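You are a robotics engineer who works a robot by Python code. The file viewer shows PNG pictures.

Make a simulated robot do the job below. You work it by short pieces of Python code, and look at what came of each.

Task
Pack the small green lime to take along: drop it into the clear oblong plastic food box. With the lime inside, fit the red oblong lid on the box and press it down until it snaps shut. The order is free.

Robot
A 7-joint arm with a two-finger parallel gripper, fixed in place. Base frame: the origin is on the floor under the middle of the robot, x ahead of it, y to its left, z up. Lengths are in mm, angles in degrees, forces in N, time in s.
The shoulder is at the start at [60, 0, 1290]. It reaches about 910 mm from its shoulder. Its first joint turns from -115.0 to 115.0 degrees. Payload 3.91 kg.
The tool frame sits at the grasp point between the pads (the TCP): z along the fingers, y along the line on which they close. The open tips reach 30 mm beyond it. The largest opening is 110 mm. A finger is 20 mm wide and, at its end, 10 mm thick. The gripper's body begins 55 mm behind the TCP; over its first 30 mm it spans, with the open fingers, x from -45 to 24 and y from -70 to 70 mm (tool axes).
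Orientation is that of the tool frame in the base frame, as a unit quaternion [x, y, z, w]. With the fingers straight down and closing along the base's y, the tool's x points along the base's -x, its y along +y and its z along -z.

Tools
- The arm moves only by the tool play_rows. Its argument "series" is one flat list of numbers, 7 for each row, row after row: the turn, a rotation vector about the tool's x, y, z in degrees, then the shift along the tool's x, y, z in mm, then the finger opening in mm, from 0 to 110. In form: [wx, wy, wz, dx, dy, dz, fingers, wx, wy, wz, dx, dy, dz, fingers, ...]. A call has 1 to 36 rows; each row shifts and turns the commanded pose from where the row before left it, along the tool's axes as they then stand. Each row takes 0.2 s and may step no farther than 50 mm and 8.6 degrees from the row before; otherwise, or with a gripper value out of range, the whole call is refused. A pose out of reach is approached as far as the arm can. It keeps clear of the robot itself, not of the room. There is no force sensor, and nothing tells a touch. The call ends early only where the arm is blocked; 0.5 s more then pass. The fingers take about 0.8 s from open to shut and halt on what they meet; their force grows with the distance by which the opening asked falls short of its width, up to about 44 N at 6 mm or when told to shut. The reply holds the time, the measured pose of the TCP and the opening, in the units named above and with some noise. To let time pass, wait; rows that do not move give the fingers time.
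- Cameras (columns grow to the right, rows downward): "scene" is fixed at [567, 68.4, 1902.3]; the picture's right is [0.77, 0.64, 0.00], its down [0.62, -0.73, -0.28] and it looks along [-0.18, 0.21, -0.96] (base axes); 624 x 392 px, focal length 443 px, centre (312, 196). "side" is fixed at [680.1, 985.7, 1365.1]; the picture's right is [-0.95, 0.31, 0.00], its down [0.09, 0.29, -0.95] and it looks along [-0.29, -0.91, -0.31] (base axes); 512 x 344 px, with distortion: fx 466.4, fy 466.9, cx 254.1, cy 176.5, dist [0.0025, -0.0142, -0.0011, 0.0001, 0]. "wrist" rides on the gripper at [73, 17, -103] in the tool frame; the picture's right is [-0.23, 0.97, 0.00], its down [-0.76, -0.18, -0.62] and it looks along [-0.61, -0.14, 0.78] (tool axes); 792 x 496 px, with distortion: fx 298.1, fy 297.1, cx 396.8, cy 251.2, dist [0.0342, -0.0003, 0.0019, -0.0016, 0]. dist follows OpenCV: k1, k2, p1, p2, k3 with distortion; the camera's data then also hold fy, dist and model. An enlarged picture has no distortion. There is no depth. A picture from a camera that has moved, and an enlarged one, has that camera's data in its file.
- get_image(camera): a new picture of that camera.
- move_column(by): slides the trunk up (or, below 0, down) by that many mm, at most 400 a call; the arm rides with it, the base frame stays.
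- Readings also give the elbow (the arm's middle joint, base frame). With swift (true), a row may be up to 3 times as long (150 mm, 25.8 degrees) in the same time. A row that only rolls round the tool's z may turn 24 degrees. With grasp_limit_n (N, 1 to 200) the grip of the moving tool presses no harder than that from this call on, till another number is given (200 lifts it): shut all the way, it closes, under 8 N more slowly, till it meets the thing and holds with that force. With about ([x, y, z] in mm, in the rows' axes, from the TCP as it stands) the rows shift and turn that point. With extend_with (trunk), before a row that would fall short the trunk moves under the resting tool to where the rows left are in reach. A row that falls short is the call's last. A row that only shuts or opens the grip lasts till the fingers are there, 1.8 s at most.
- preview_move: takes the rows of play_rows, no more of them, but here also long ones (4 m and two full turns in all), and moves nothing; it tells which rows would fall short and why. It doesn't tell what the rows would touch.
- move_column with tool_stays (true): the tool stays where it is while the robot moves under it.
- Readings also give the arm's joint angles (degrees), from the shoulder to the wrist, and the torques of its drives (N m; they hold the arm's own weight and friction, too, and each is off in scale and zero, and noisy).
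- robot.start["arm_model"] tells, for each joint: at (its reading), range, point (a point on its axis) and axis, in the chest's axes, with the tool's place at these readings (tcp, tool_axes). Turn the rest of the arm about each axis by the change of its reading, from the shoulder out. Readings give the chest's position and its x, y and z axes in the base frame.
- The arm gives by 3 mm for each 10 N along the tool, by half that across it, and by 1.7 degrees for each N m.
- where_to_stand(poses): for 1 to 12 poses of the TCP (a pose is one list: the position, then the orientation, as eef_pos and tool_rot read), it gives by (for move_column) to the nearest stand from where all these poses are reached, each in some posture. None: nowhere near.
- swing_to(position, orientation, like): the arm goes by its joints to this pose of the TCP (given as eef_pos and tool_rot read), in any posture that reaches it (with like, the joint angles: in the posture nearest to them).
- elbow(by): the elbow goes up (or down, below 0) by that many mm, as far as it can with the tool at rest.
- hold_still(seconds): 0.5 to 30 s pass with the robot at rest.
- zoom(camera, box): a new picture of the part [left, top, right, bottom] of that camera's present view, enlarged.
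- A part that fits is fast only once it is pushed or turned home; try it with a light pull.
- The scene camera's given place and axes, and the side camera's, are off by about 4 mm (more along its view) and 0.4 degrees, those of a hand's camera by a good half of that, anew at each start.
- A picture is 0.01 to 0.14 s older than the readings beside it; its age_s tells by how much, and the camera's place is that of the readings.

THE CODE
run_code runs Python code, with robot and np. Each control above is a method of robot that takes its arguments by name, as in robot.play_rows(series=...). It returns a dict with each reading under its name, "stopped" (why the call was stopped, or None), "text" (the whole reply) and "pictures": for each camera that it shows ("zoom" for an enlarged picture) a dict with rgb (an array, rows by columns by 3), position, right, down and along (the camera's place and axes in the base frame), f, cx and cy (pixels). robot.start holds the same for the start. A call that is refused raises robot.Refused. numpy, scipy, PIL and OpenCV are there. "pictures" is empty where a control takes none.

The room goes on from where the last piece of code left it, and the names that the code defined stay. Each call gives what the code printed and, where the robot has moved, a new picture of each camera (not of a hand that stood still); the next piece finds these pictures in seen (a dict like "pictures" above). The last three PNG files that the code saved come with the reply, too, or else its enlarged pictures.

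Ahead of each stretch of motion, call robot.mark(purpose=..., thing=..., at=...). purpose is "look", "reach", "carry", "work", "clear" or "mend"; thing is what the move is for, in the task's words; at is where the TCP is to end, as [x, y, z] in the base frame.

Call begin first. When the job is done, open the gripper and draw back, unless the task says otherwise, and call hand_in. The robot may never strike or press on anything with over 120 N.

Request:
begin()

```text
The code runs in /workdir/runs/start0.
clock: 0.0
eef_pos: [199.2, 428.0, 1186.5]
tool_rot: [0.001, 1.0, 0.0, 0.0]
grip_width: 110.3
joint angles: [-81.5, 29.9, -12.6, 111.4, 9.8, 39.7, 63.0]
joint torques: [0.73, -15.16, -1.2, -5.48, -0.28, -0.11, 0.01]
elbow: [102.0, 223.2, 1609.5]
trunk travel left (down, up): [-875.0, 115.0]
chest position: [0.9, 0.1, 1290.5]
chest axes: [[1.0, 0.0, -0.0001], [0.0, 1.0, -0.0001], [0.0001, 0.0001, 1.0]]
at 0 s; pictures: scene, wrist, side
```

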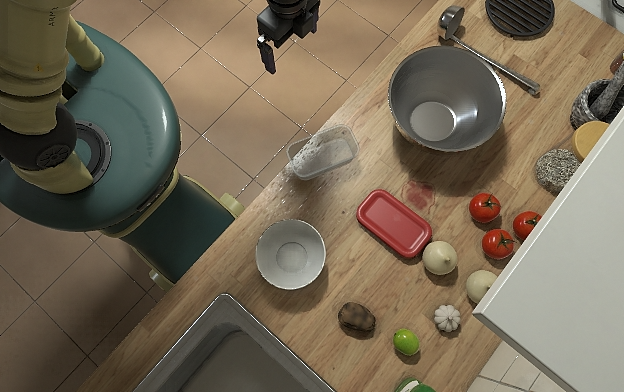

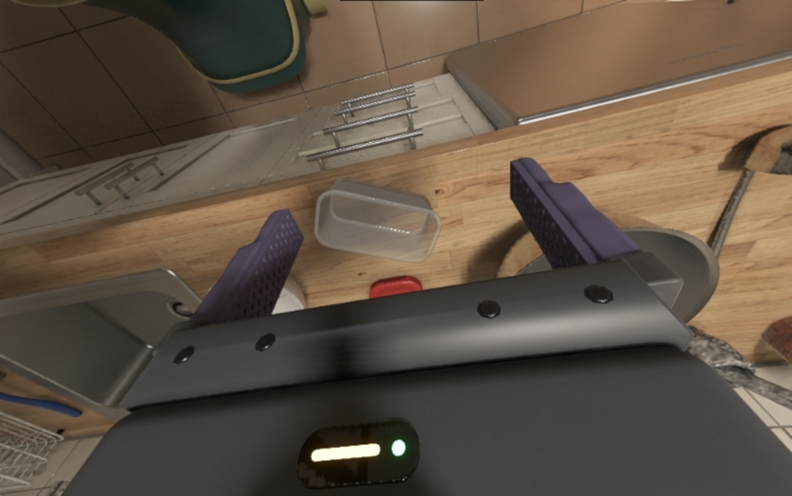

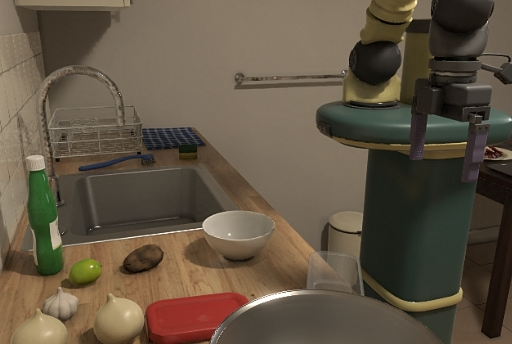

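```python
print(robot.start.keys())
for k,v in robot.start.items():
    if k!='pictures': print(k, v)
for c,p in robot.start['pictures'].items():
    print(c,{k:v for k,v in p.items() if k!='rgb'})
z1=robot.zoom(camera='scene',box=[270,105,374,195])
z2=robot.zoom(camera='scene',box=[345,175,449,270])
z3=robot.zoom(camera='scene',box=[330,290,470,392])
print({k:v for k,v in z1['pictures']['zoom'].items() if k!='rgb'}, z1['pictures']['zoom']['rgb'].shape)
```

```text
dict_keys(['stopped', 'text', 'clock', 'eef_pos', 'tool_rot', 'grip_width', 'joint angles', 'joint torques', 'elbow', 'trunk travel left (down, up)', 'chest position', 'chest axes', 'pictures', 'arm_model'])
stopped None
text clock: 0.0
eef_pos: [199.2, 428.0, 1186.5]
tool_rot: [0.001, 1.0, 0.0, 0.0]
grip_width: 110.3
joint angles: [-81.5, 29.9, -12.6, 111.4, 9.8, 39.7, 63.0]
joint torques: [0.73, -15.16, -1.2, -5.48, -0.28, -0.11, 0.01]
elbow: [102.0, 223.2, 1609.5]
trunk travel left (down, up): [-875.0, 115.0]
chest position: [0.9, 0.1, 1290.5]
chest axes: [[1.0, 0.0, -0.0001], [0.0, 1.0, -0.0001], [0.0001, 0.0001, 1.0]]
clock 0.0
eef_pos [199.2, 428.0, 1186.5]
tool_rot [0.001, 1.0, 0.0, 0.0]
grip_width 110.3
joint angles [-81.5, 29.9, -12.6, 111.4, 9.8, 39.7, 63.0]
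joint torques [0.73, -15.16, -1.2, -5.48, -0.28, -0.11, 0.01]
elbow [102.0, 223.2, 1609.5]
trunk travel left (down, up) [-875.0, 115.0]
chest position [0.9, 0.1, 1290.5]
chest axes [[1.0, 0.0, -0.0001], [0.0, 1.0, -0.0001], [0.0001, 0.0001, 1.0]]
arm_model {'at': [-81.54, 29.87, -12.63, 111.45, 9.82, 39.69, 62.96], 'range': [[-112.0, 112.0], [-18.0, 155.0], [-147.0, 147.0], [2.0, 147.0], [-164.0, 164.0], [-115.0, 115.0], [-172.0, 172.0]], 'point': [[59.9, -0.2, -99.8], [59.9, -0.2, 0.2], [68.4, 57.2, 101.3], [101.1, 221.4, 318.9], [137.3, 306.3, 265.8], [198.8, 426.9, 102.9], [198.8, 426.9, 32.9]], 'axis': [[0.0001, 0.0001, -1.0], [-0.9891, 0.1471, -0.0001], [0.0732, 0.4925, 0.8672], [-0.9373, 0.3311, -0.109], [0.2904, 0.569, -0.7693], [-0.8907, 0.4546, 0.0], [0.0001, 0.0002, -1.0]], 'slides': [False, False, False, False, False, False, False], 'tcp': [198.8, 426.9, -102.1], 'tool_axes': [[-1.0, 0.0, -0.0001], [0.0, 1.0, 0.0002], [0.0001, 0.0002, -1.0]]}
scene {'position': array([ 567. ,   68.4, 1902.3]), 'right': array([0.765 , 0.6441, 0.    ]), 'down': array([ 0.6187, -0.7348, -0.2781]), 'along': array([-0.1791,  0.2127, -0.9605]), 'f': 442.7, 'cx': 312.0, 'cy': 196.0, 'age_s': 0.107}
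wrist {'position': array([ 126.5,  444.3, 1288.2]), 'right': array([ 0.2278,  0.9737, -0.0011]), 'down': array([ 0.7614, -0.1774,  0.6236]), 'along': array([ 0.607 , -0.1429, -0.7817]), 'f': 298.1, 'cx': 396.8, 'cy': 251.2, 'fy': 297.1, 'dist': array([ 0.0342, -0.0003,  0.0019, -0.0016,  0.    ]), 'model': 'radial', 'age_s': 0.115}
side {'position': array([ 680.1,  985.7, 1365.1]), 'right': array([-0.9515,  0.3076,  0.    ]), 'down': array([ 0.094 ,  0.2909, -0.9521]), 'along': array([-0.2929, -0.906 , -0.3057]), 'f': 466.4, 'cx': 254.1, 'cy': 176.5, 'fy': 466.9, 'dist': array([ 0.0025, -0.0142, -0.0011,  0.0001,  0.    ]), 'model': 'radial', 'age_s': 0.105}
{'position': array([ 567. ,   68.4, 1902.3]), 'right': array([0.765 , 0.6441, 0.    ]), 'down': array([ 0.6187, -0.7348, -0.2781]), 'along': array([-0.1791,  0.2127, -0.9605]), 'f': 1928.1, 'cx': 268.4, 'cy': 396.4, 'age_s': 0.107} (392, 624, 3)
at 0 s; pictures: 002_zoom.png, 003_zoom.png, 004_zoom.png
```

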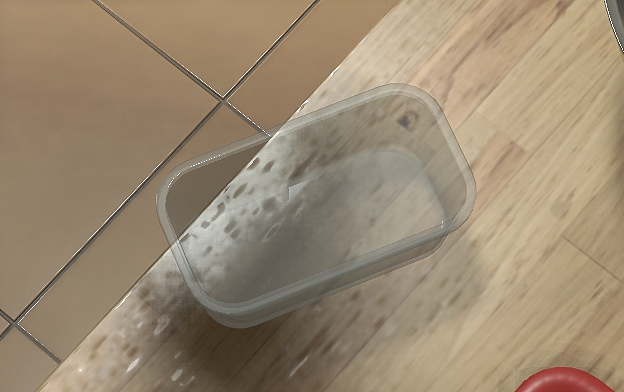

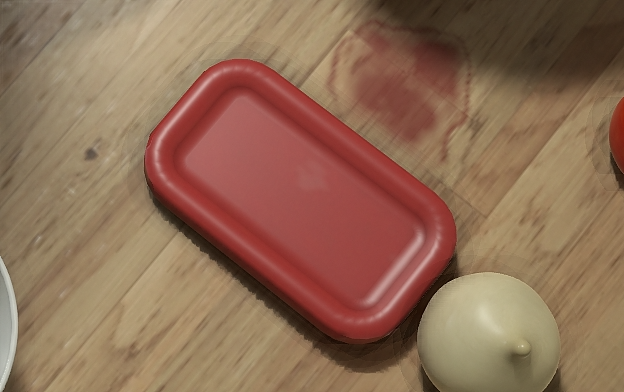

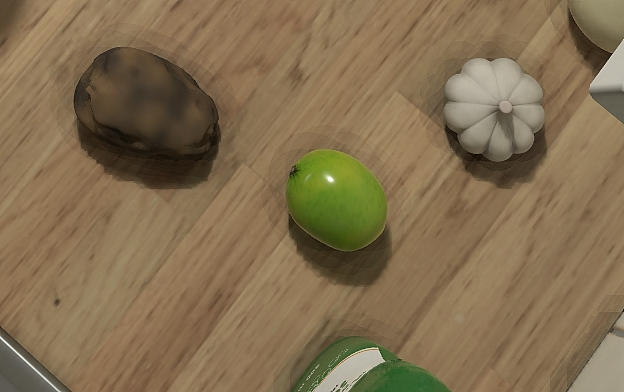

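```python
s1=robot.zoom(camera='side',box=[290,235,390,315])
s2=robot.zoom(camera='side',box=[135,275,265,344])
w1=robot.zoom(camera='wrist',box=[300,165,460,305])
```

```text
at 0 s; pictures: 005_zoom.png, 006_zoom.png, 007_zoom.png
```

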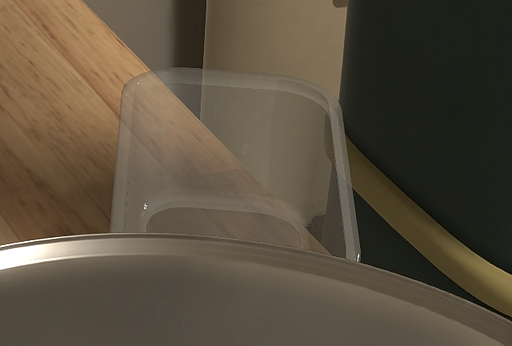

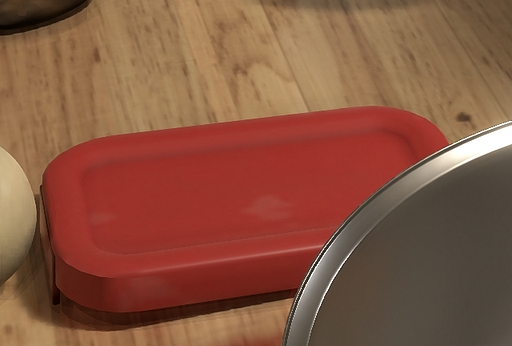

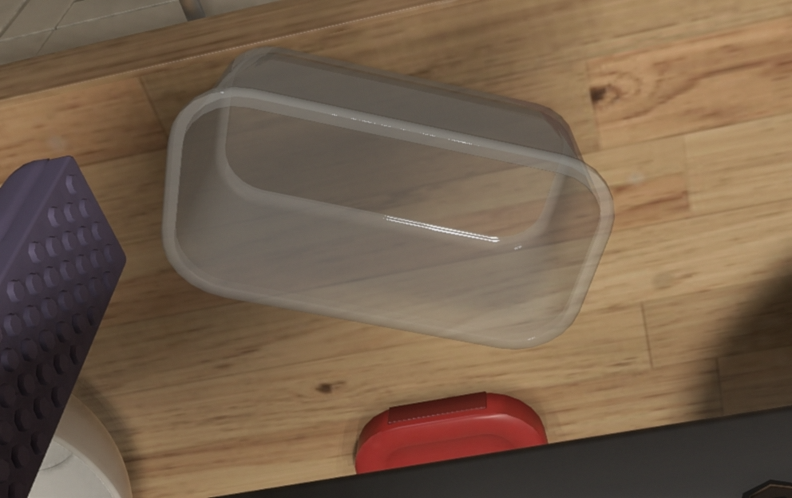

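```python
s3=robot.zoom(camera='side',box=[20,225,170,325])
z4=robot.zoom(camera='scene',box=[312,196,624,392])
s4=robot.zoom(camera='side',box=[0,0,256,172])
```

```text
at 0 s; pictures: 008_zoom.png, 009_zoom.png, 010_zoom.png
```

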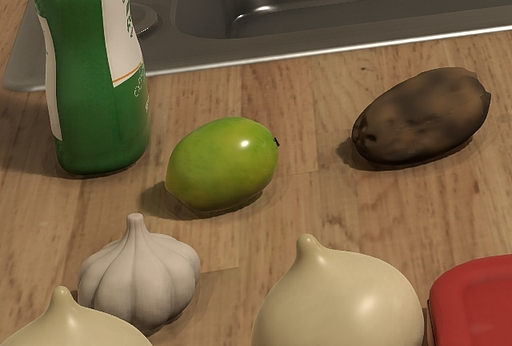

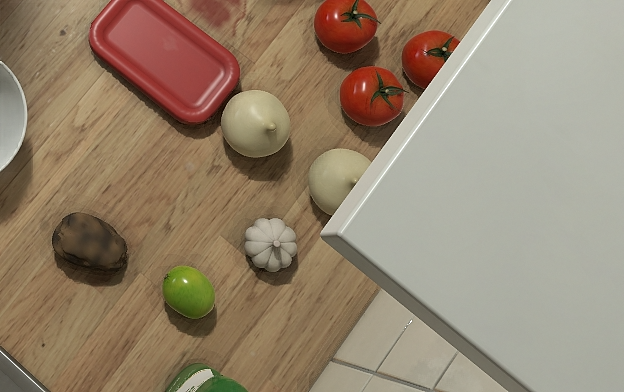

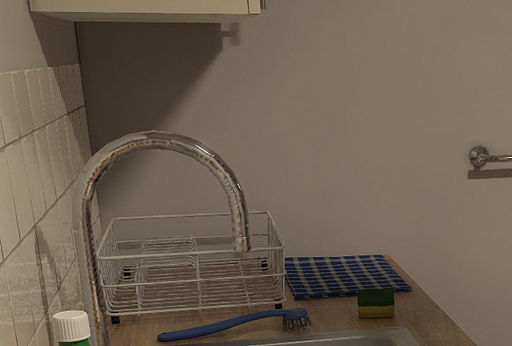

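```python
import cv2
from scipy.spatial.transform import Rotation as Rot
from scipy.optimize import least_squares
from PIL import Image, ImageDraw
np.set_printoptions(precision=1, suppress=True)
def P(r): return r['pictures']['zoom']
def ray(c,u,v):
    fx=c['f']; fy=c.get('fy',fx)
    if 'dist' in c and c['dist'] is not None:
        K=np.array([[fx,0,c['cx']],[0,fy,c['cy']],[0,0,1.]])
        x,y=cv2.undistortPoints(np.array([[[u,v]]],float),K,np.array(c['dist'],float))[0,0]
    else:
        x=(u-c['cx'])/fx; y=(v-c['cy'])/fy
    d=x*np.array(c['right'])+y*np.array(c['down'])+np.array(c['along'])
    return np.array(c['position'],float), d/np.linalg.norm(d)
def proj(c,X):
    X=np.atleast_2d(X)-np.array(c['position'])
    R=np.array([c['right'],c['down'],c['along']])
    Y=X@R.T
    x=Y[:,0]/Y[:,2]; y=Y[:,1]/Y[:,2]
    if 'dist' in c and c['dist'] is not None:
        k1,k2,p1,p2,k3=c['dist']; r2=x*x+y*y
        s=1+k1*r2+k2*r2*r2+k3*r2**3
        x,y=x*s+2*p1*x*y+p2*(r2+2*x*x), y*s+p1*(r2+2*y*y)+2*p2*x*y
    return np.c_[x*c['f']+c['cx'], y*c.get('fy',c['f'])+c['cy']]
def onz(c,u,v,z):
    o,d=ray(c,u,v); return o+d*(z-o[2])/d[2]
def tri(*obs):
    A=np.zeros((3,3)); b=np.zeros(3); rs=[]
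    for c,u,v in obs:
        o,d=ray(c,u,v); M=np.eye(3)-np.outer(d,d); A+=M; b+=M@o; rs.append((o,M))
    X=np.linalg.solve(A,b)
    return X,[round(float(np.linalg.norm(M@(X-o))),1) for o,M in rs]
for r in (z1,z2,z3,s1,s2,w1,s3): print({k:v for k,v in P(r).items() if k in('f','cx','cy','fy','dist')})
print('lime',tri((P(z3),337,200),(P(s3),222,164)))
print('lime stem',tri((P(z3),294,172),(P(s3),277,142)))
print('garlic tip',tri((P(z3),506,107),(P(s3),135,216)))
print('onion tip',tri((P(z2),523,347),(P(s3),306,237)))
print('knot1',tri((P(z1),407,120),(P(w1),600,95)))
print('knot2',tri((P(z2),91,153),(P(w1),325,388),(P(s2),464,118)))
print('knot2 sw',tri((P(z2),91,153),(P(w1),325,388)), tri((P(z2),91,153),(P(s2),464,118)))
```

```text
{'f': 1928.1, 'cx': 268.4, 'cy': 396.4}
{'f': 1826.7, 'cx': -38.7, 'cy': 86.7}
{'f': 1701.3, 'cx': -26.2, 'cy': -361.3}
{'f': 2012.3, 'cx': -114.7, 'cy': -252.3}
{'f': 1836.3, 'cx': 469.1, 'cy': -349.6}
{'f': 1059.1, 'cx': 454.7, 'cy': 306.8}
{'f': 1587.8, 'cx': 798.2, 'cy': -163.1}
lime (array([740.7, 167.4, 936.1]), [0.7, 0.7])
lime stem (array([712.5, 163.3, 942.6]), [0.0, 0.0])
garlic tip (array([775.5, 260.1, 964.3]), [0.0, 0.0])
onion tip (array([698.2, 347.6, 990. ]), [0.4, 0.4])
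knot1 (array([334.7, 459.2, 904.2]), [4.3, 4.3])
knot2 (array([459.9, 302.3, 911.4]), [3.7, 4.7, 3.4])
knot2 sw (array([460.3, 303.4, 906.4]), [3.3, 3.3]) (array([462.6, 303.9, 916.4]), [0.5, 0.5])
at 0 s; pictures: none, as the robot has not moved
```

```python
def rrect(cx,cy,ang,L,W,r,z,n=12):
    pts=[]
    for (sx,sy,a0) in ((1,1,0),(-1,1,90),(-1,-1,180),(1,-1,270)):
        for t in np.radians(np.linspace(a0,a0+90,n)):
            pts.append([sx*(L/2-r)+r*np.cos(t), sy*(W/2-r)+r*np.sin(t)])
    pts=np.array(pts); a=np.radians(ang)
    R=np.array([[np.cos(a),-np.sin(a)],[np.sin(a),np.cos(a)]])
    q=pts@R.T+[cx,cy]
    return np.c_[q,np.full(len(q),z)]
def sdr(p,cx,cy,ang,L,W,r):
    a=np.radians(ang); R=np.array([[np.cos(a),-np.sin(a)],[np.sin(a),np.cos(a)]])
    q=np.abs((np.atleast_2d(p)[:,:2]-[cx,cy])@R)-[L/2-r,W/2-r]
    return np.linalg.norm(np.maximum(q,0),axis=1)+np.minimum(q.max(1),0)-r
def overlay(c,curves,name,scale=2,crop=None):
    im=Image.fromarray(c['rgb']).resize((c['rgb'].shape[1]*scale,c['rgb'].shape[0]*scale),Image.BICUBIC)
    d=ImageDraw.Draw(im)
    for X,col in curves:
        uv=(proj(c,X)+0.5)*scale-0.5
        if len(uv)==1: d.ellipse([uv[0,0]-3,uv[0,1]-3,uv[0,0]+3,uv[0,1]+3],outline=col)
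        else: d.line([tuple(p) for p in uv]+[tuple(uv[0])],fill=col,width=1)
    if crop: im=im.crop([x*scale for x in crop])
    im.save(name)
rim_scene=[(156,205),(163,180),(180,163),(230,144),(300,116),(370,89),(397,83),(420,88),(437,104),(455,142),(472,178),(476,197),(470,217),(452,232),(245,312),(222,314),(203,305),(190,288),(172,250)]
rim_wrist=[(163,235),(167,150),(175,117),(195,96),(225,87),(260,91),(400,119),(560,154),(595,170),(612,200),(611,230),(590,285),(573,325),(553,343),(525,349),(400,327),(300,309),(215,294),(180,275)]
rim_side=[(123,90),(140,75),(175,68),(240,72),(300,79),(328,90),(340,107),(350,180),(360,252),(117,160),(111,225)]
def fit(obs,x0):
    def res(x):
        out=[]
        for c,pts in obs:
            X=np.array([onz(c,u,v,x[6]) for u,v in pts]); out+=list(sdr(X,*x[:6]))
        return np.array(out)
    s=least_squares(res,x0); return s.x, np.sqrt(np.mean(s.fun**2))
for obs in ([(P(z1),rim_scene),(P(w1),rim_wrist),(P(s1),rim_side)],[(P(z1),rim_scene),(P(s1),rim_side)],[(P(z1),rim_scene),(P(w1),rim_wrist)]):
    print(fit(obs,[360,380,65,140,80,20,980]))
bx,_=fit([(P(z1),rim_scene),(P(w1),rim_wrist),(P(s1),rim_side)],[360,380,65,140,80,20,980])
for i,r in enumerate((z1,w1,s1)): overlay(P(r),[(rrect(*bx),'red')],f'o{i}.png')
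```

```text
(array([337.7, 370.4,  62.8, 161.5,  88.5,  22.3, 970.3]), np.float64(3.787946544477159))
(array([342.8, 371.9,  62.9, 158.4,  88.3,  23.5, 975.4]), np.float64(0.9984100438645817))
(array([339. , 372.2,  63. , 161.3,  90.1,  23.7, 963.8]), np.float64(2.641083598636194))
at 0 s; pictures: o0.png, o1.png, o2.png
```

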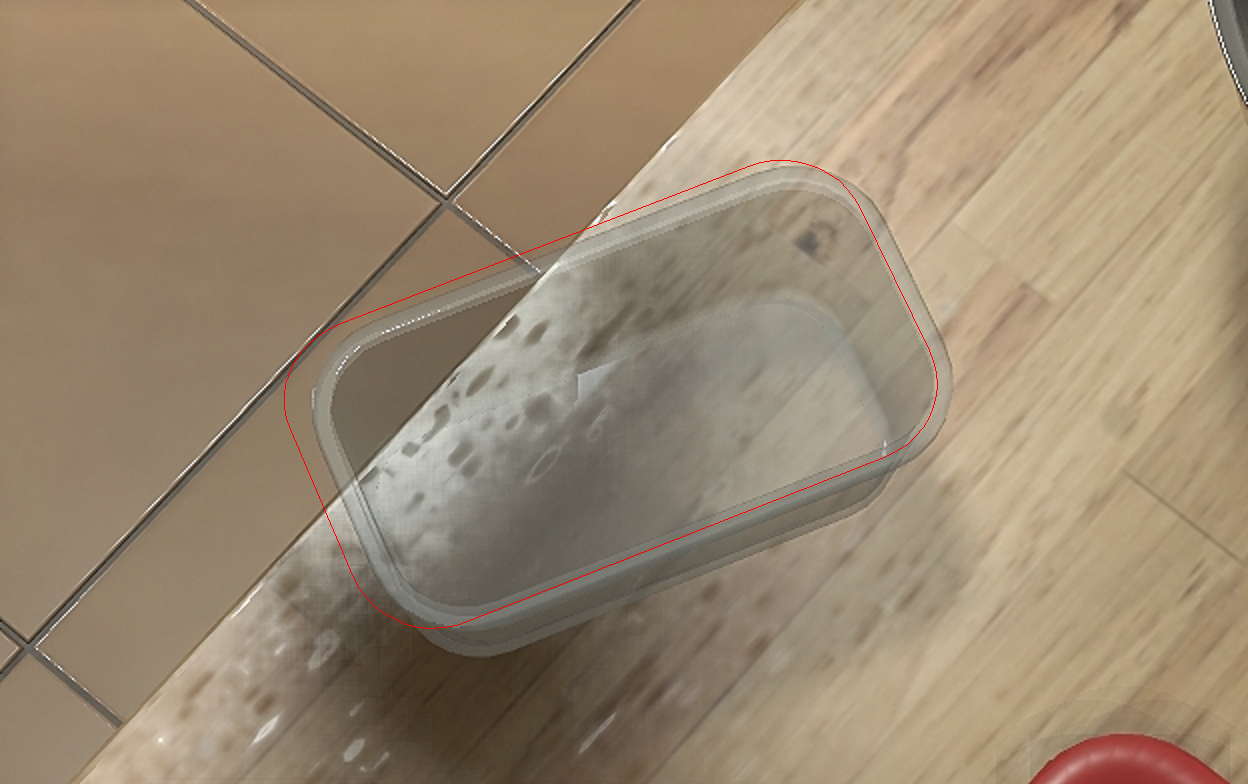

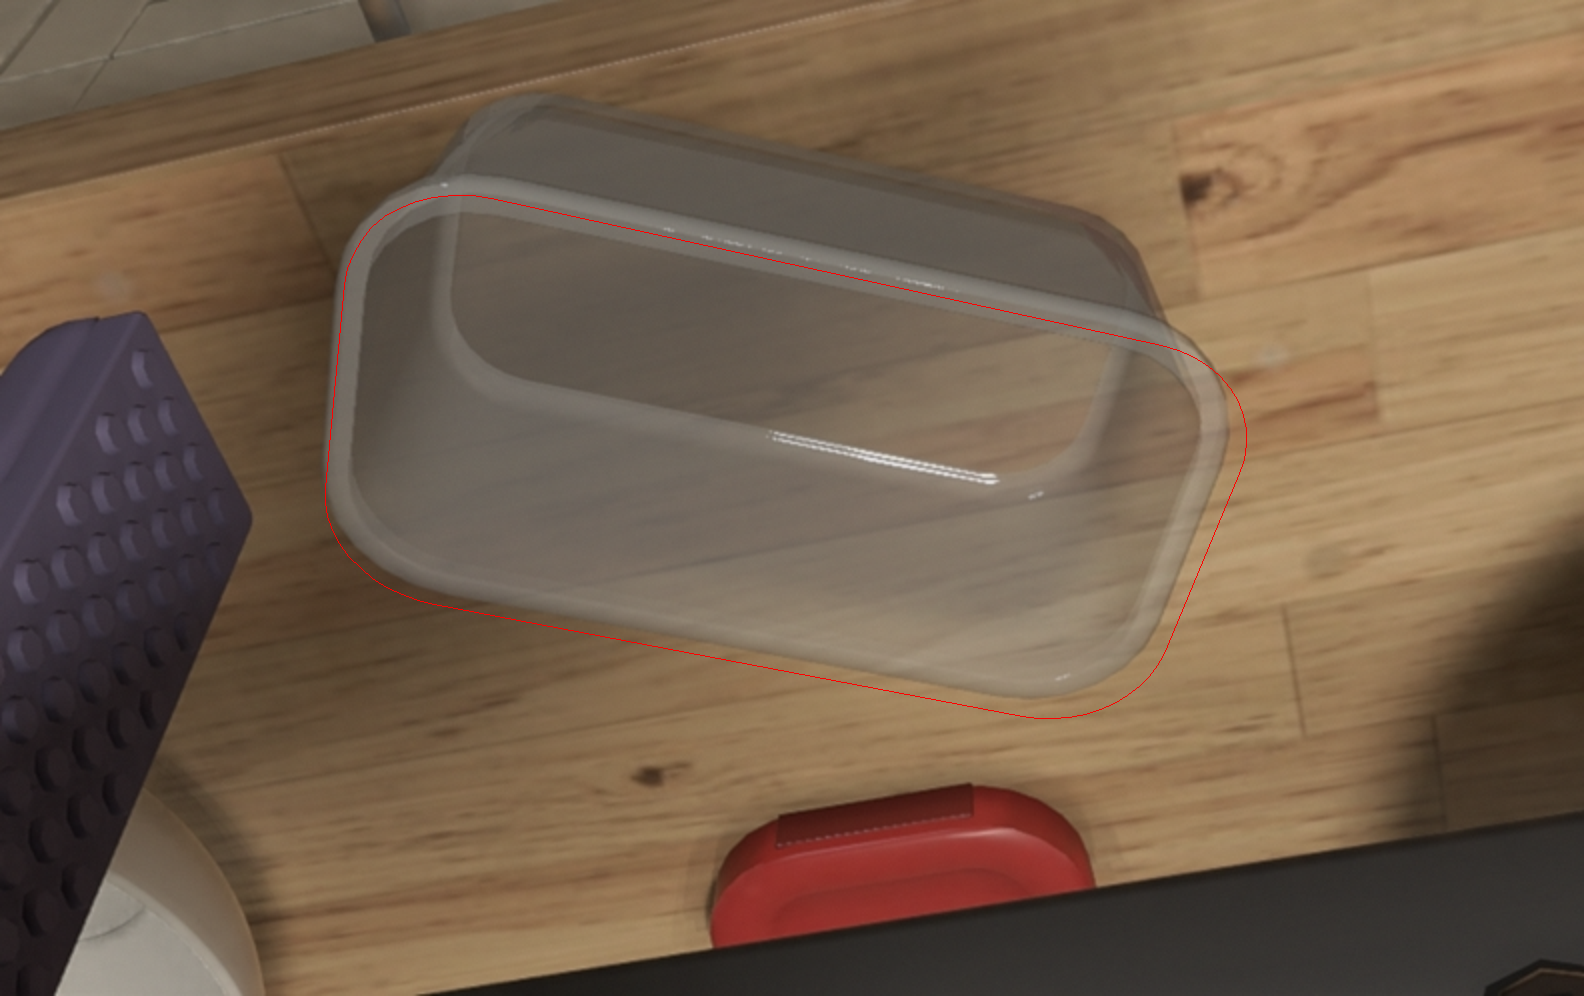

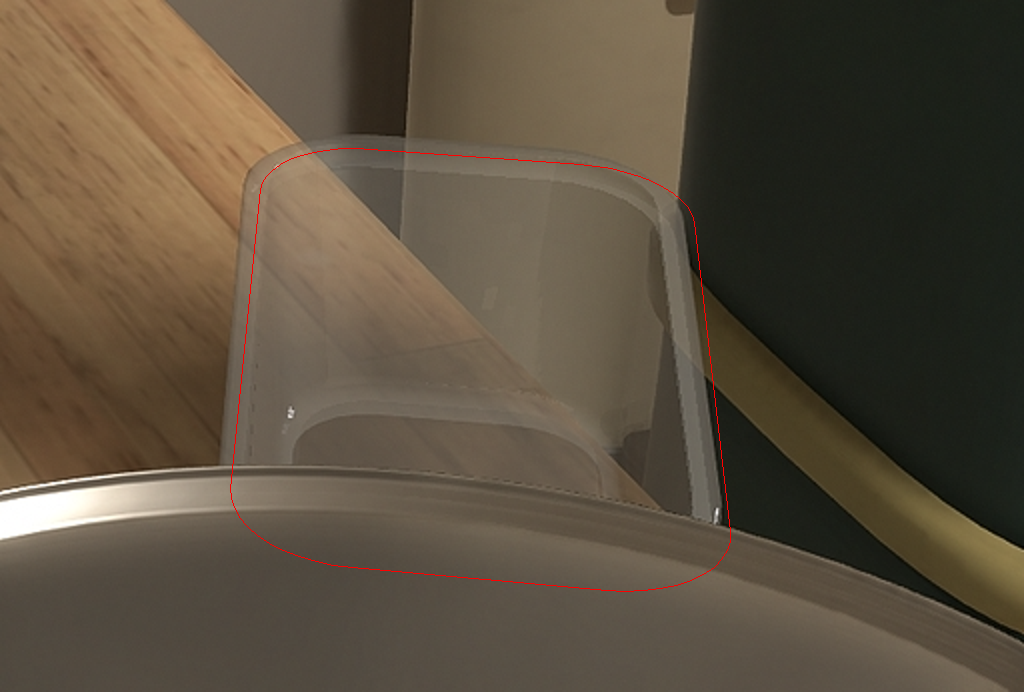

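```python
g1=robot.zoom(camera='side',box=[340,0,512,200])
g2=robot.zoom(camera='scene',box=[230,0,340,85])
b1=robot.zoom(camera='side',box=[0,140,130,290])
S=robot.start['pictures']
for z in (1350,1400,1450,1500): print('cab',onz(S['scene'],474,314,z),onz(S['scene'],623,112,z))
print('wall', onz(S['scene'],500,341,915),onz(S['scene'],468,391,915))
print('edge', onz(S['scene'],240,215,915),onz(S['scene'],410,30,915))
print('bottle base', onz(P(s3),103,177,915), onz(P(s3),55,160,915),onz(P(s3),150,150,915))
print('bottle scene', onz(P(z3),345,338,935),onz(P(z3),345,338,1000))
lid_scene=[(145,160),(152,133),(200,78),(222,62),(245,59),(268,68),(350,127),(440,196),(453,215),(456,240),(447,262),(395,322),(375,336),(350,338),(328,328),(245,262),(160,195)]
X=np.array([onz(P(z2),u,v,930) for u,v in lid_scene])
s=least_squares(lambda x:sdr(X,*x),[560,340,0,165,95,25]); print('lid',s.x,np.std(s.fun)); lid0=s.x
lime_pts=[(287,198),(293,172),(310,153),(330,149),(355,159),(378,180),(387,205),(384,230),(368,245),(348,251),(320,243),(297,223)]
X=np.array([onz(P(z3),u,v,937) for u,v in lime_pts]); print(cv2.fitEllipse(X[:,:2].astype(np.float32)))
print('potato',onz(P(z3),218,135,935),'garlic',onz(P(z3),495,110,935),onz(P(z3),455,135,935))
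print('onion',onz(P(z2),488,340,945),onz(P(z2),435,295,945))
print('bowl',[onz(S['scene'],u,v,1030) for u,v in ((447,98),(389,90),(410,140),(447,152))])
print('wbowl',[onz(S['scene'],u,v,980) for u,v in ((291,254),(315,230),(326,254))])
```

```text
cab [ 708.9  203.2 1350. ] [ 713.6  558.  1350. ]
cab [ 696.  191. 1400.] [ 700.3  513.6 1400. ]
cab [ 683.2  178.8 1450. ] [ 687.   469.3 1450. ]
cab [ 670.3  166.6 1500. ] [ 673.8  425.  1500. ]
wall [894.1 298.9 915. ] [897.9 174.2 915. ]
edge [285.8 146.  915. ] [288.2 795.8 915. ]
bottle base [807.1 121.6 915. ] [834.7  92.8 915. ] [784.2  97.1 915. ]
bottle scene [784.9 114.5 935. ] [ 770.3  111.4 1000. ]
lid [566.3 355.2   0.9 165.2  96.8  28. ] 0.7343465837551482
((739.8768310546875, 167.2647705078125), (48.590389251708984, 56.44404602050781), 92.09993743896484)
potato [670.3 152.7 935. ] garlic [778.3 260.9 935. ] [769.2 236.  935. ]
onion [688.9 352.5 945. ] [653.7 353.9 945. ]
bowl [array([ 486.7,  623.2, 1030. ]), array([ 377.5,  557. , 1030. ]), array([ 484. ,  490.9, 1030. ]), array([ 560.2,  519.2, 1030. ])]
wbowl [array([442.7, 147.8, 980. ]), array([448.3, 219.3, 980. ]), array([498.7, 195. , 980. ])]
at 0 s; pictures: 011_zoom.png, 012_zoom.png, 013_zoom.png
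```

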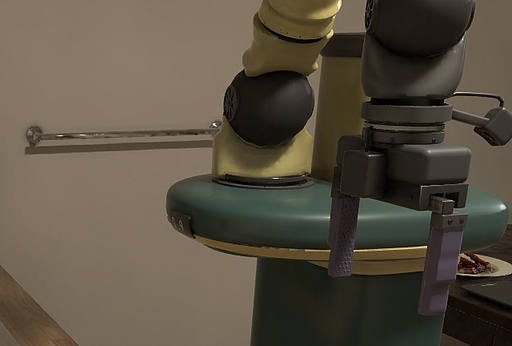

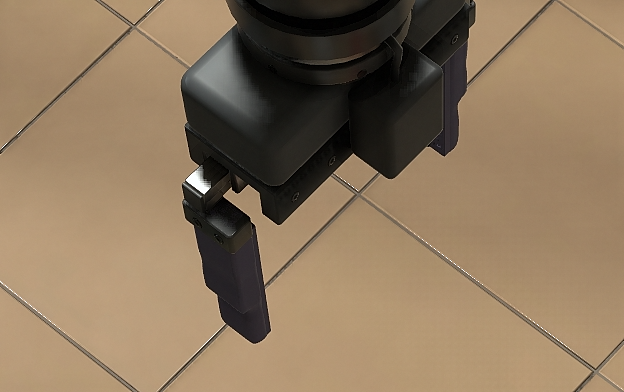

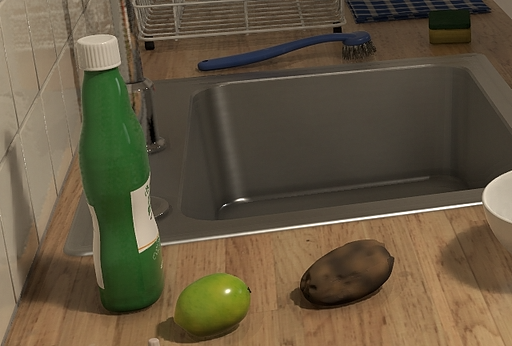

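```python
from scipy.interpolate import CubicSpline, PchipInterpolator
from scipy.spatial.transform import Slerp
R0=Rot.from_quat([0,1,0,0])
def ori(yaw=0,tilt=0):
    # tilt>0: fingers point toward (yawed) +x
    return Rot.from_euler('z',yaw,degrees=True)*Rot.from_euler('y',-tilt,degrees=True)*R0
cmd={'p':np.array(robot.start['eef_pos'],float),'R':Rot.from_quat(robot.start['tool_rot']),'g':110.}
def plan(wps,vmax=44,wmax=7.5,nmin=2,ease=True):
    # wps: list of (pos,R,grip); smooth curve from the commanded pose through them
    ps=[cmd['p']]+[np.array(w[0],float) for w in wps]; Rs=[cmd['R']]+[w[1] for w in wps]; gs=[cmd['g']]+[w[2] for w in wps]
    seg=[max(np.linalg.norm(ps[i+1]-ps[i])/vmax,np.degrees((Rs[i].inv()*Rs[i+1]).magnitude())/wmax,1e-3) for i in range(len(wps))]
    s=np.r_[0,np.cumsum(seg)]
    fp=PchipInterpolator(s,np.array(ps)); fR=Slerp(s,Rot.concatenate(Rs))
    n=max(nmin,int(np.ceil(s[-1])))
    while True:
        w=np.ones(n)
        if ease and n>=4: w[0]=.5; w[-1]=.35; w[-2]=.75
        t=np.r_[0,np.cumsum(w)]/w.sum()*s[-1]; t=np.clip(t,0,s[-1])
        Pp=fp(t); RR=fR(t); G=np.interp(t,s,gs); rows=[]
        for i in range(n):
            rows.append(np.r_[(RR[i].inv()*RR[i+1]).as_rotvec(degrees=True),RR[i].inv().apply(Pp[i+1]-Pp[i]),G[i+1]])
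        rows=np.array(rows)
        if np.linalg.norm(rows[:,3:6],axis=1).max()<=min(49.5,vmax*1.12) and np.linalg.norm(rows[:,:3],axis=1).max()<=min(8.5,wmax*1.12): break
        n+=1
    return rows,(ps[-1],Rs[-1],gs[-1]),Pp
log=[]
def show(r):
    R=Rot.from_quat(r['tool_rot'])
    print('t',r['clock'],'pos',r['eef_pos'],'err',np.array(r['eef_pos'])-cmd['p'],'rot err',np.round((R*cmd['R'].inv()).as_rotvec(degrees=True),2).tolist(),'grip',r['grip_width'],'stopped',r['stopped'])
    print(' joints',r['joint angles'],'tq',r['joint torques'],'elbow',r['elbow'],'chest',r['chest position'])
def go(wps,kw={},**k):
    rows,end,_=plan(wps,**k)
    r=robot.play_rows(series=[float(x) for x in rows.ravel()],**kw)
    cmd['p'],cmd['R'],cmd['g']=end
    log.append(r); show(r); return r
def prev(wps,**k):
    rows,end,Pp=plan(wps,**k)
    print(len(rows),'rows'); print(robot.preview_move(series=[float(x) for x in rows.ravel()])['text']); return Pp
Rl=ori(2,20); zl=Rl.apply([0,0,1])
lime=np.array([740.,167.,936.])
gl=lime-zl*15
pre=gl-zl*85
print(gl,pre)
print(prev([([520,255,1130],ori(1,13),90),(pre,Rl,78),(gl,Rl,78)]))
print(robot.where_to_stand(poses=[list(map(float,np.r_[gl,Rl.as_quat()])),list(map(float,np.r_[566,355,945,ori(1).as_quat()])),list(map(float,np.r_[340,372,980,ori(63).as_quat()])),list(map(float,np.r_[340,372,960,ori(-27).as_quat()]))])['text'])
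```

```text
[734.9 166.8 950.1] [ 705.8  165.8 1030. ]
17 rows
every row is in reach
[[ 199.2  428.  1186.5]
 [ 219.   416.7 1186.2]
 [ 258.2  394.6 1184. ]
 [ 297.1  372.9 1179.9]
 [ 335.6  351.8 1174.1]
 [ 373.7  331.2 1166.9]
 [ 411.5  311.1 1158.6]
 [ 448.9  291.5 1149.3]
 [ 486.   272.3 1139.5]
 [ 522.8  253.6 1129.2]
 [ 561.7  232.7 1116.9]
 [ 602.3  210.1 1101.2]
 [ 641.5  189.1 1082.2]
 [ 675.9  173.3 1059.9]
 [ 702.5  166.  1034.3]
 [ 720.9  165.9 1000.2]
 [ 731.2  166.4  966.6]
 [ 734.9  166.8  950.1]]
by: -100.0
at 0 s; pictures: scene, wrist, side
```

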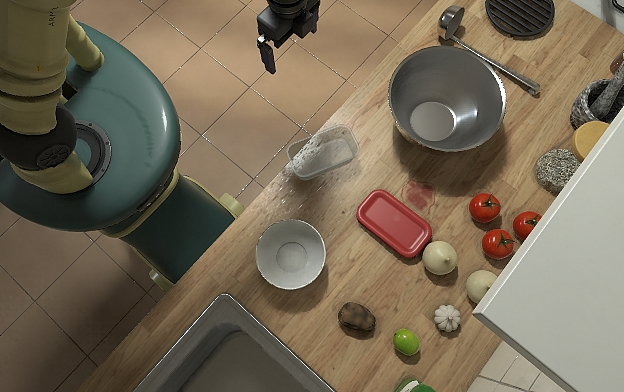

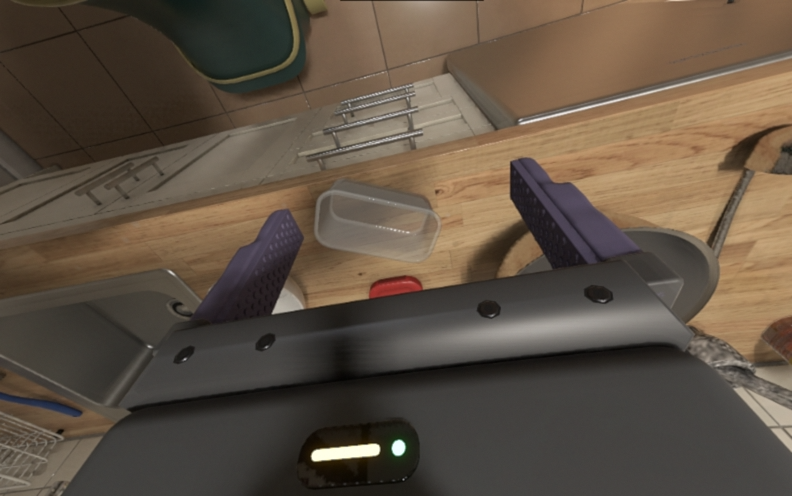

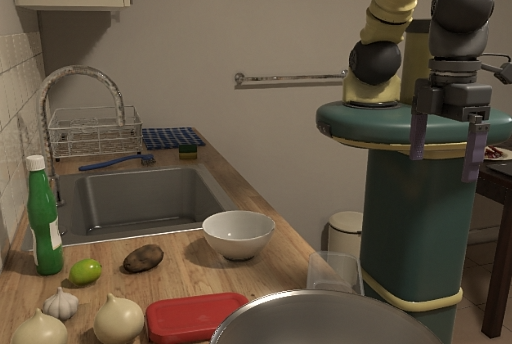

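```python
def wts(p,R): return robot.where_to_stand(poses=[list(map(float,np.r_[p,R.as_quat()]))])['text']
for n,p,R in [('lime',gl,Rl),('lid',[566,355,945],ori(1)),('boxlid',[340,372,980],ori(63)),('boxlid low',[340,372,960],ori(63)),('boxlime',[340,372,955],ori(-27)),('boxlime t',[340,372,955],ori(-27,10)),('above',[340,372,1080],ori(-27))]:
    print(n,wts(p,R))
def prevlong(wps):
    p,R=cmd['p'],cmd['R']; rows=[]
    for q,Q,g in wps:
        rows+=list((R.inv()*Q).as_rotvec(degrees=True))+list(R.inv().apply(np.array(q)-p))+[g]; p,R=np.array(q,float),Q
    print(robot.preview_move(series=[float(x) for x in rows])['text'])
prevlong([(pre,Rl,78),(gl,Rl,78),(pre,Rl,50),([340,372,1060],ori(-27),50),([340,372,955],ori(-27),50),([340,372,1060],ori(-27),70),([566,355,1030],ori(1),110),([566,355,945],ori(1),110),([566,355,1030],ori(1),90),([340,372,1030],ori(63),90),([340,372,960],ori(63),90)])
```

```text
lime by: -100.0
lid by: -100.0
boxlid by: 0.0
boxlid low by: 0.0
boxlime by: 0.0
boxlime t by: 0.0
above by: 0.0
every row is in reach
at 0 s; pictures: scene, wrist, side
```

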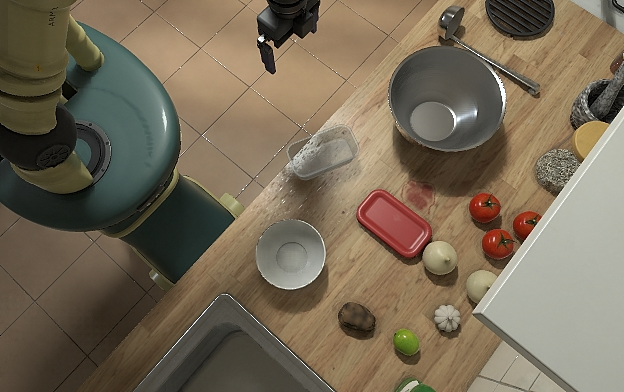

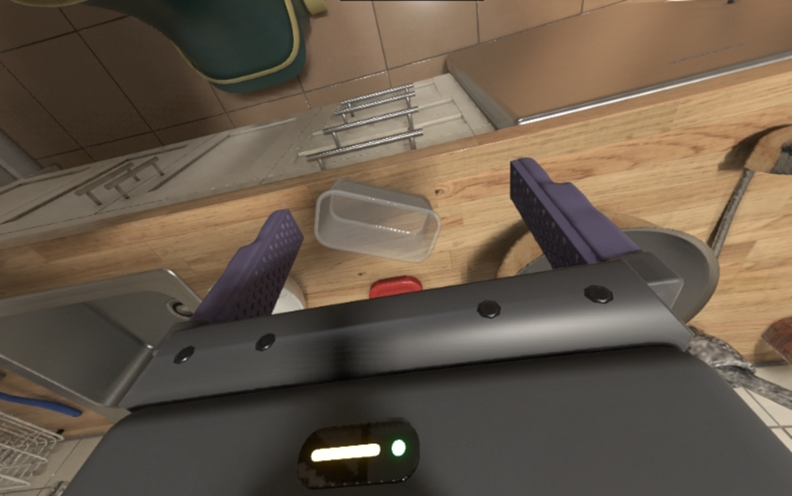

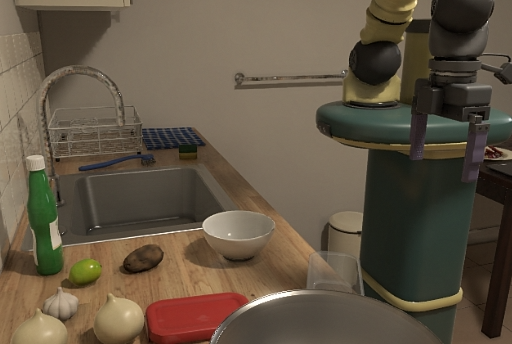

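```python
views=[]
def snap(name):
    r=robot.get_image(camera='wrist'); c=r['pictures']['wrist']; views.append((name,c,r)); return c
c0=snap('start')
print({k:v for k,v in views[0][2].items() if k not in('pictures','text')})
robot.mark(purpose='reach',thing='small green lime',at=[float(x) for x in gl])
r=go([([520,255,1130],ori(1,13),90),(pre,Rl,78)])
c1=snap('prelime')
overlay(c1,[(lime,'red')],'o0.png',scale=2)
```

```text
{'stopped': None, 'taken': ''}
t 3.5 pos [707.5, 165.0, 1032.1] err [ 1.7 -0.8  2.1] rot err [0.18, 0.19, 0.24] grip 78.0 stopped None
 joints [-19.1, 63.5, -6.3, 74.8, 1.9, 22.7, 13.5] tq [0.77, -22.75, -1.39, -6.2, -0.36, -0.41, 0.09] elbow [405.4, 116.1, 1430.4] chest [1.1, 0.0, 1290.5]
at 4 s; pictures: scene, wrist, side, o0.png
```

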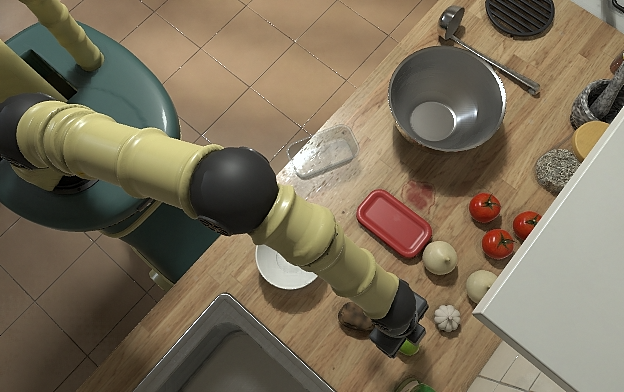

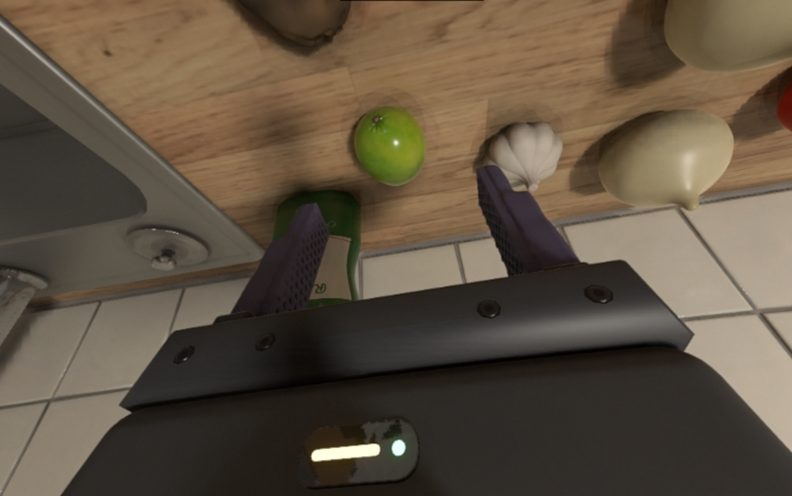

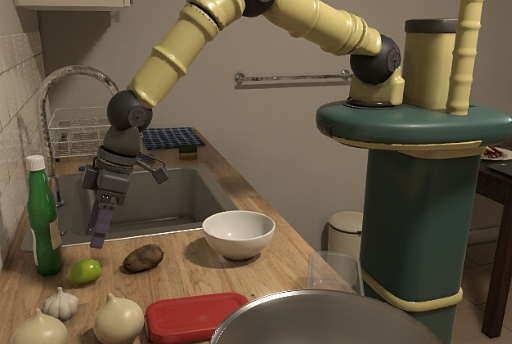

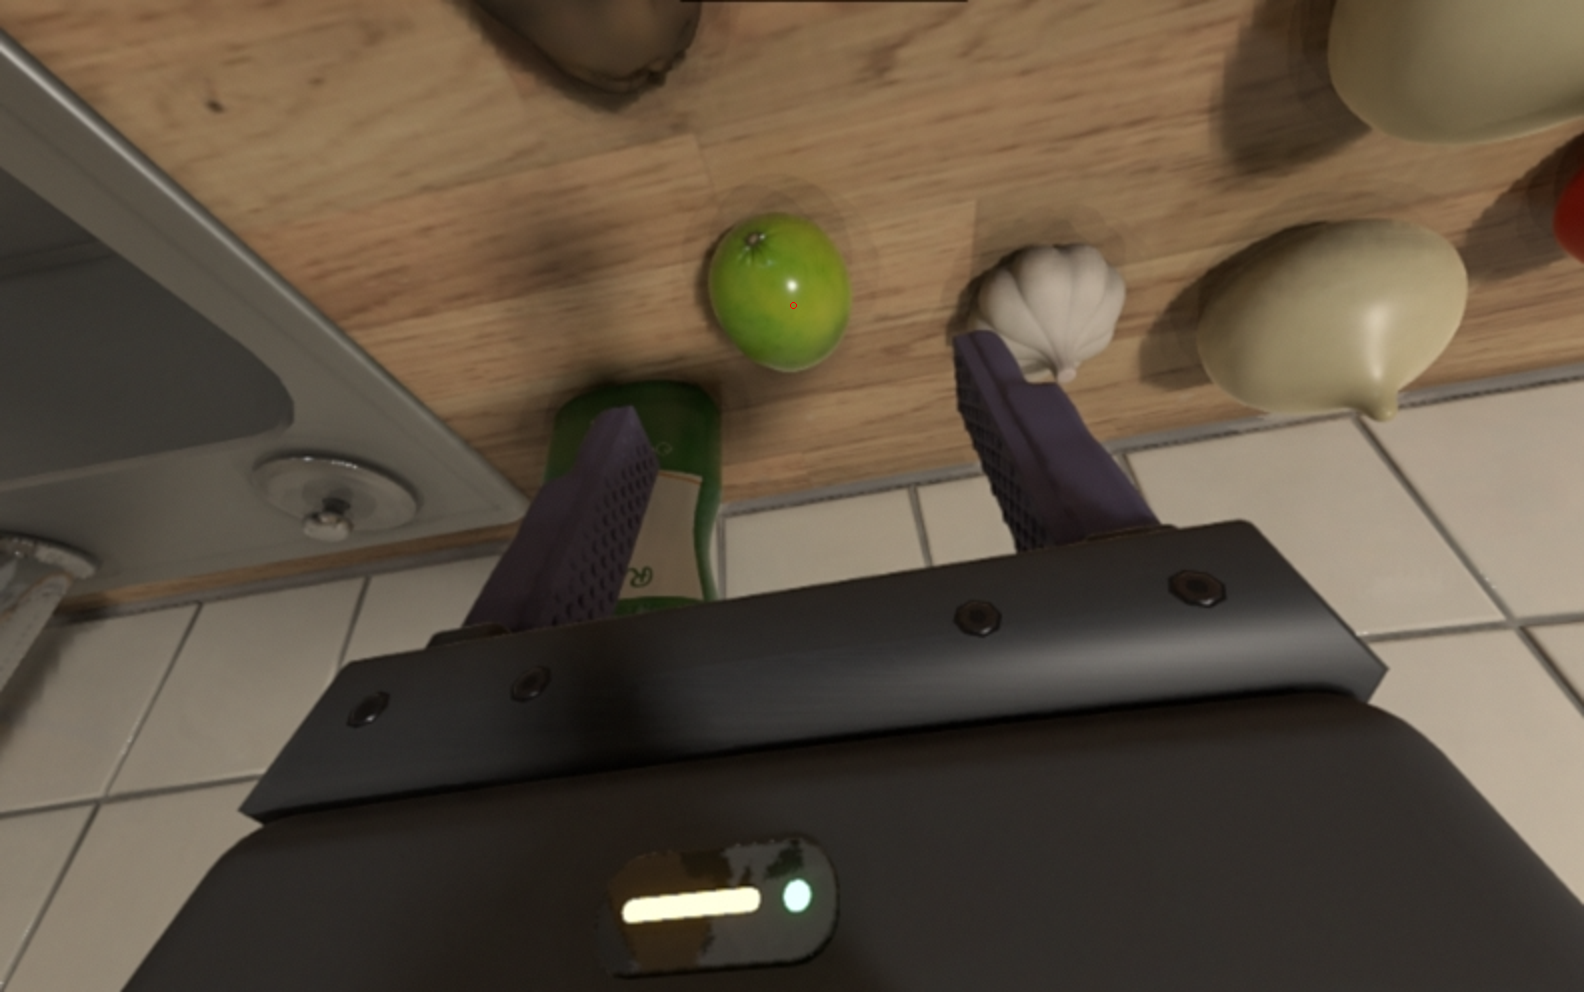

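```python
np.set_printoptions(precision=2, suppress=True)
cs=[robot.get_image(camera='wrist')['pictures']['wrist'] for i in range(6)]
for c in cs: print(c['position'],np.array(c['along']).tolist())
# camera in the tool frame
Rs=Rot.from_quat(robot.start['tool_rot']); cw=robot.start['pictures']['wrist']
camT=dict(cw); camT.pop('rgb')
camT['position']=Rs.inv().apply(cw['position']-np.array(robot.start['eef_pos']))
for k in('right','down','along'): camT[k]=Rs.inv().apply(cw[k])
print({k:np.round(v,4).tolist() for k,v in camT.items() if k in('position','right','down','along')})
for g in (78,110): print(g,proj(camT,[[10,-g/2,30],[-10,-g/2,30],[10,g/2,30],[-10,g/2,30]]).tolist())
print(tri((P(z3),337,200),(c1,390,146)),tri((P(s3),222,164),(c1,390,146)))
print(tri((P(z3),294,172),(c1,377,119.5)),tri((P(s3),277,142),(c1,377,119.5)))
print(tri((P(z3),506,107),(c1,533,187)),tri((P(s3),135,216),(c1,533,187)))
print(tri((P(z3),57,301),(c1,106.5,52)))
wz1=robot.zoom(camera='wrist',box=[270,90,540,260])
sz=robot.zoom(camera='side',box=[50,190,170,300])
Rm=Rot.from_quat(r['tool_rot']); pm=np.array(r['eef_pos'])
tips=[pm+Rm.apply(np.array([[10,s*39,30],[-10,s*39,30],[-10,s*49,30],[10,s*49,30]])) for s in(1,-1)]
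overlay(P(wz1),[(t,'red') for t in tips],'o0.png'); overlay(P(sz),[(t,'red') for t in tips],'o1.png')
```

```text
[ 603.1  178.8 1101.4] [0.8404, -0.1095, -0.5307]
[ 603.1  178.8 1101.4] [0.8404, -0.1095, -0.5307]
[ 603.1  178.8 1101.4] [0.8404, -0.1095, -0.5307]
[ 603.1  178.8 1101.4] [0.8404, -0.1095, -0.5307]
[ 603.1  178.8 1101.4] [0.8404, -0.1095, -0.5307]
[ 603.1  178.8 1101.4] [0.8404, -0.1095, -0.5307]
{'position': [72.7325, 16.1546, -101.7], 'right': [-0.2259, 0.9742, 0.0011], 'down': [-0.7618, -0.1759, -0.6236], 'along': [-0.6073, -0.1417, 0.7817]}
78 [[317.54136081088916, 201.90127734264604], [332.0197787559854, 233.83381247536363], [476.0797809310295, 168.3252614005932], [478.5835212304056, 205.35267452175447]]
110 [[287.59976352971995, 208.1260280529834], [304.1957484882663, 239.2099785748042], [512.0565726664288, 160.56124969875913], [511.5821752954907, 198.90256806558986]]
(array([740.41, 165.63, 928.78]), [2.6, 2.6]) (array([739.93, 162.71, 931.95]), [2.5, 2.5])
(array([712.4 , 161.96, 938.07]), [1.9, 1.9]) (array([711.66, 160.07, 940.03]), [1.3, 1.3])
(array([777.97, 260.44, 955.28]), [1.5, 1.5]) (array([774.83, 256.17, 960.55]), [1.9, 1.9])
(array([658.79,  29.81, 915.35]), [0.2, 0.2])
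at 4 s; pictures: o0.png, o1.png
```

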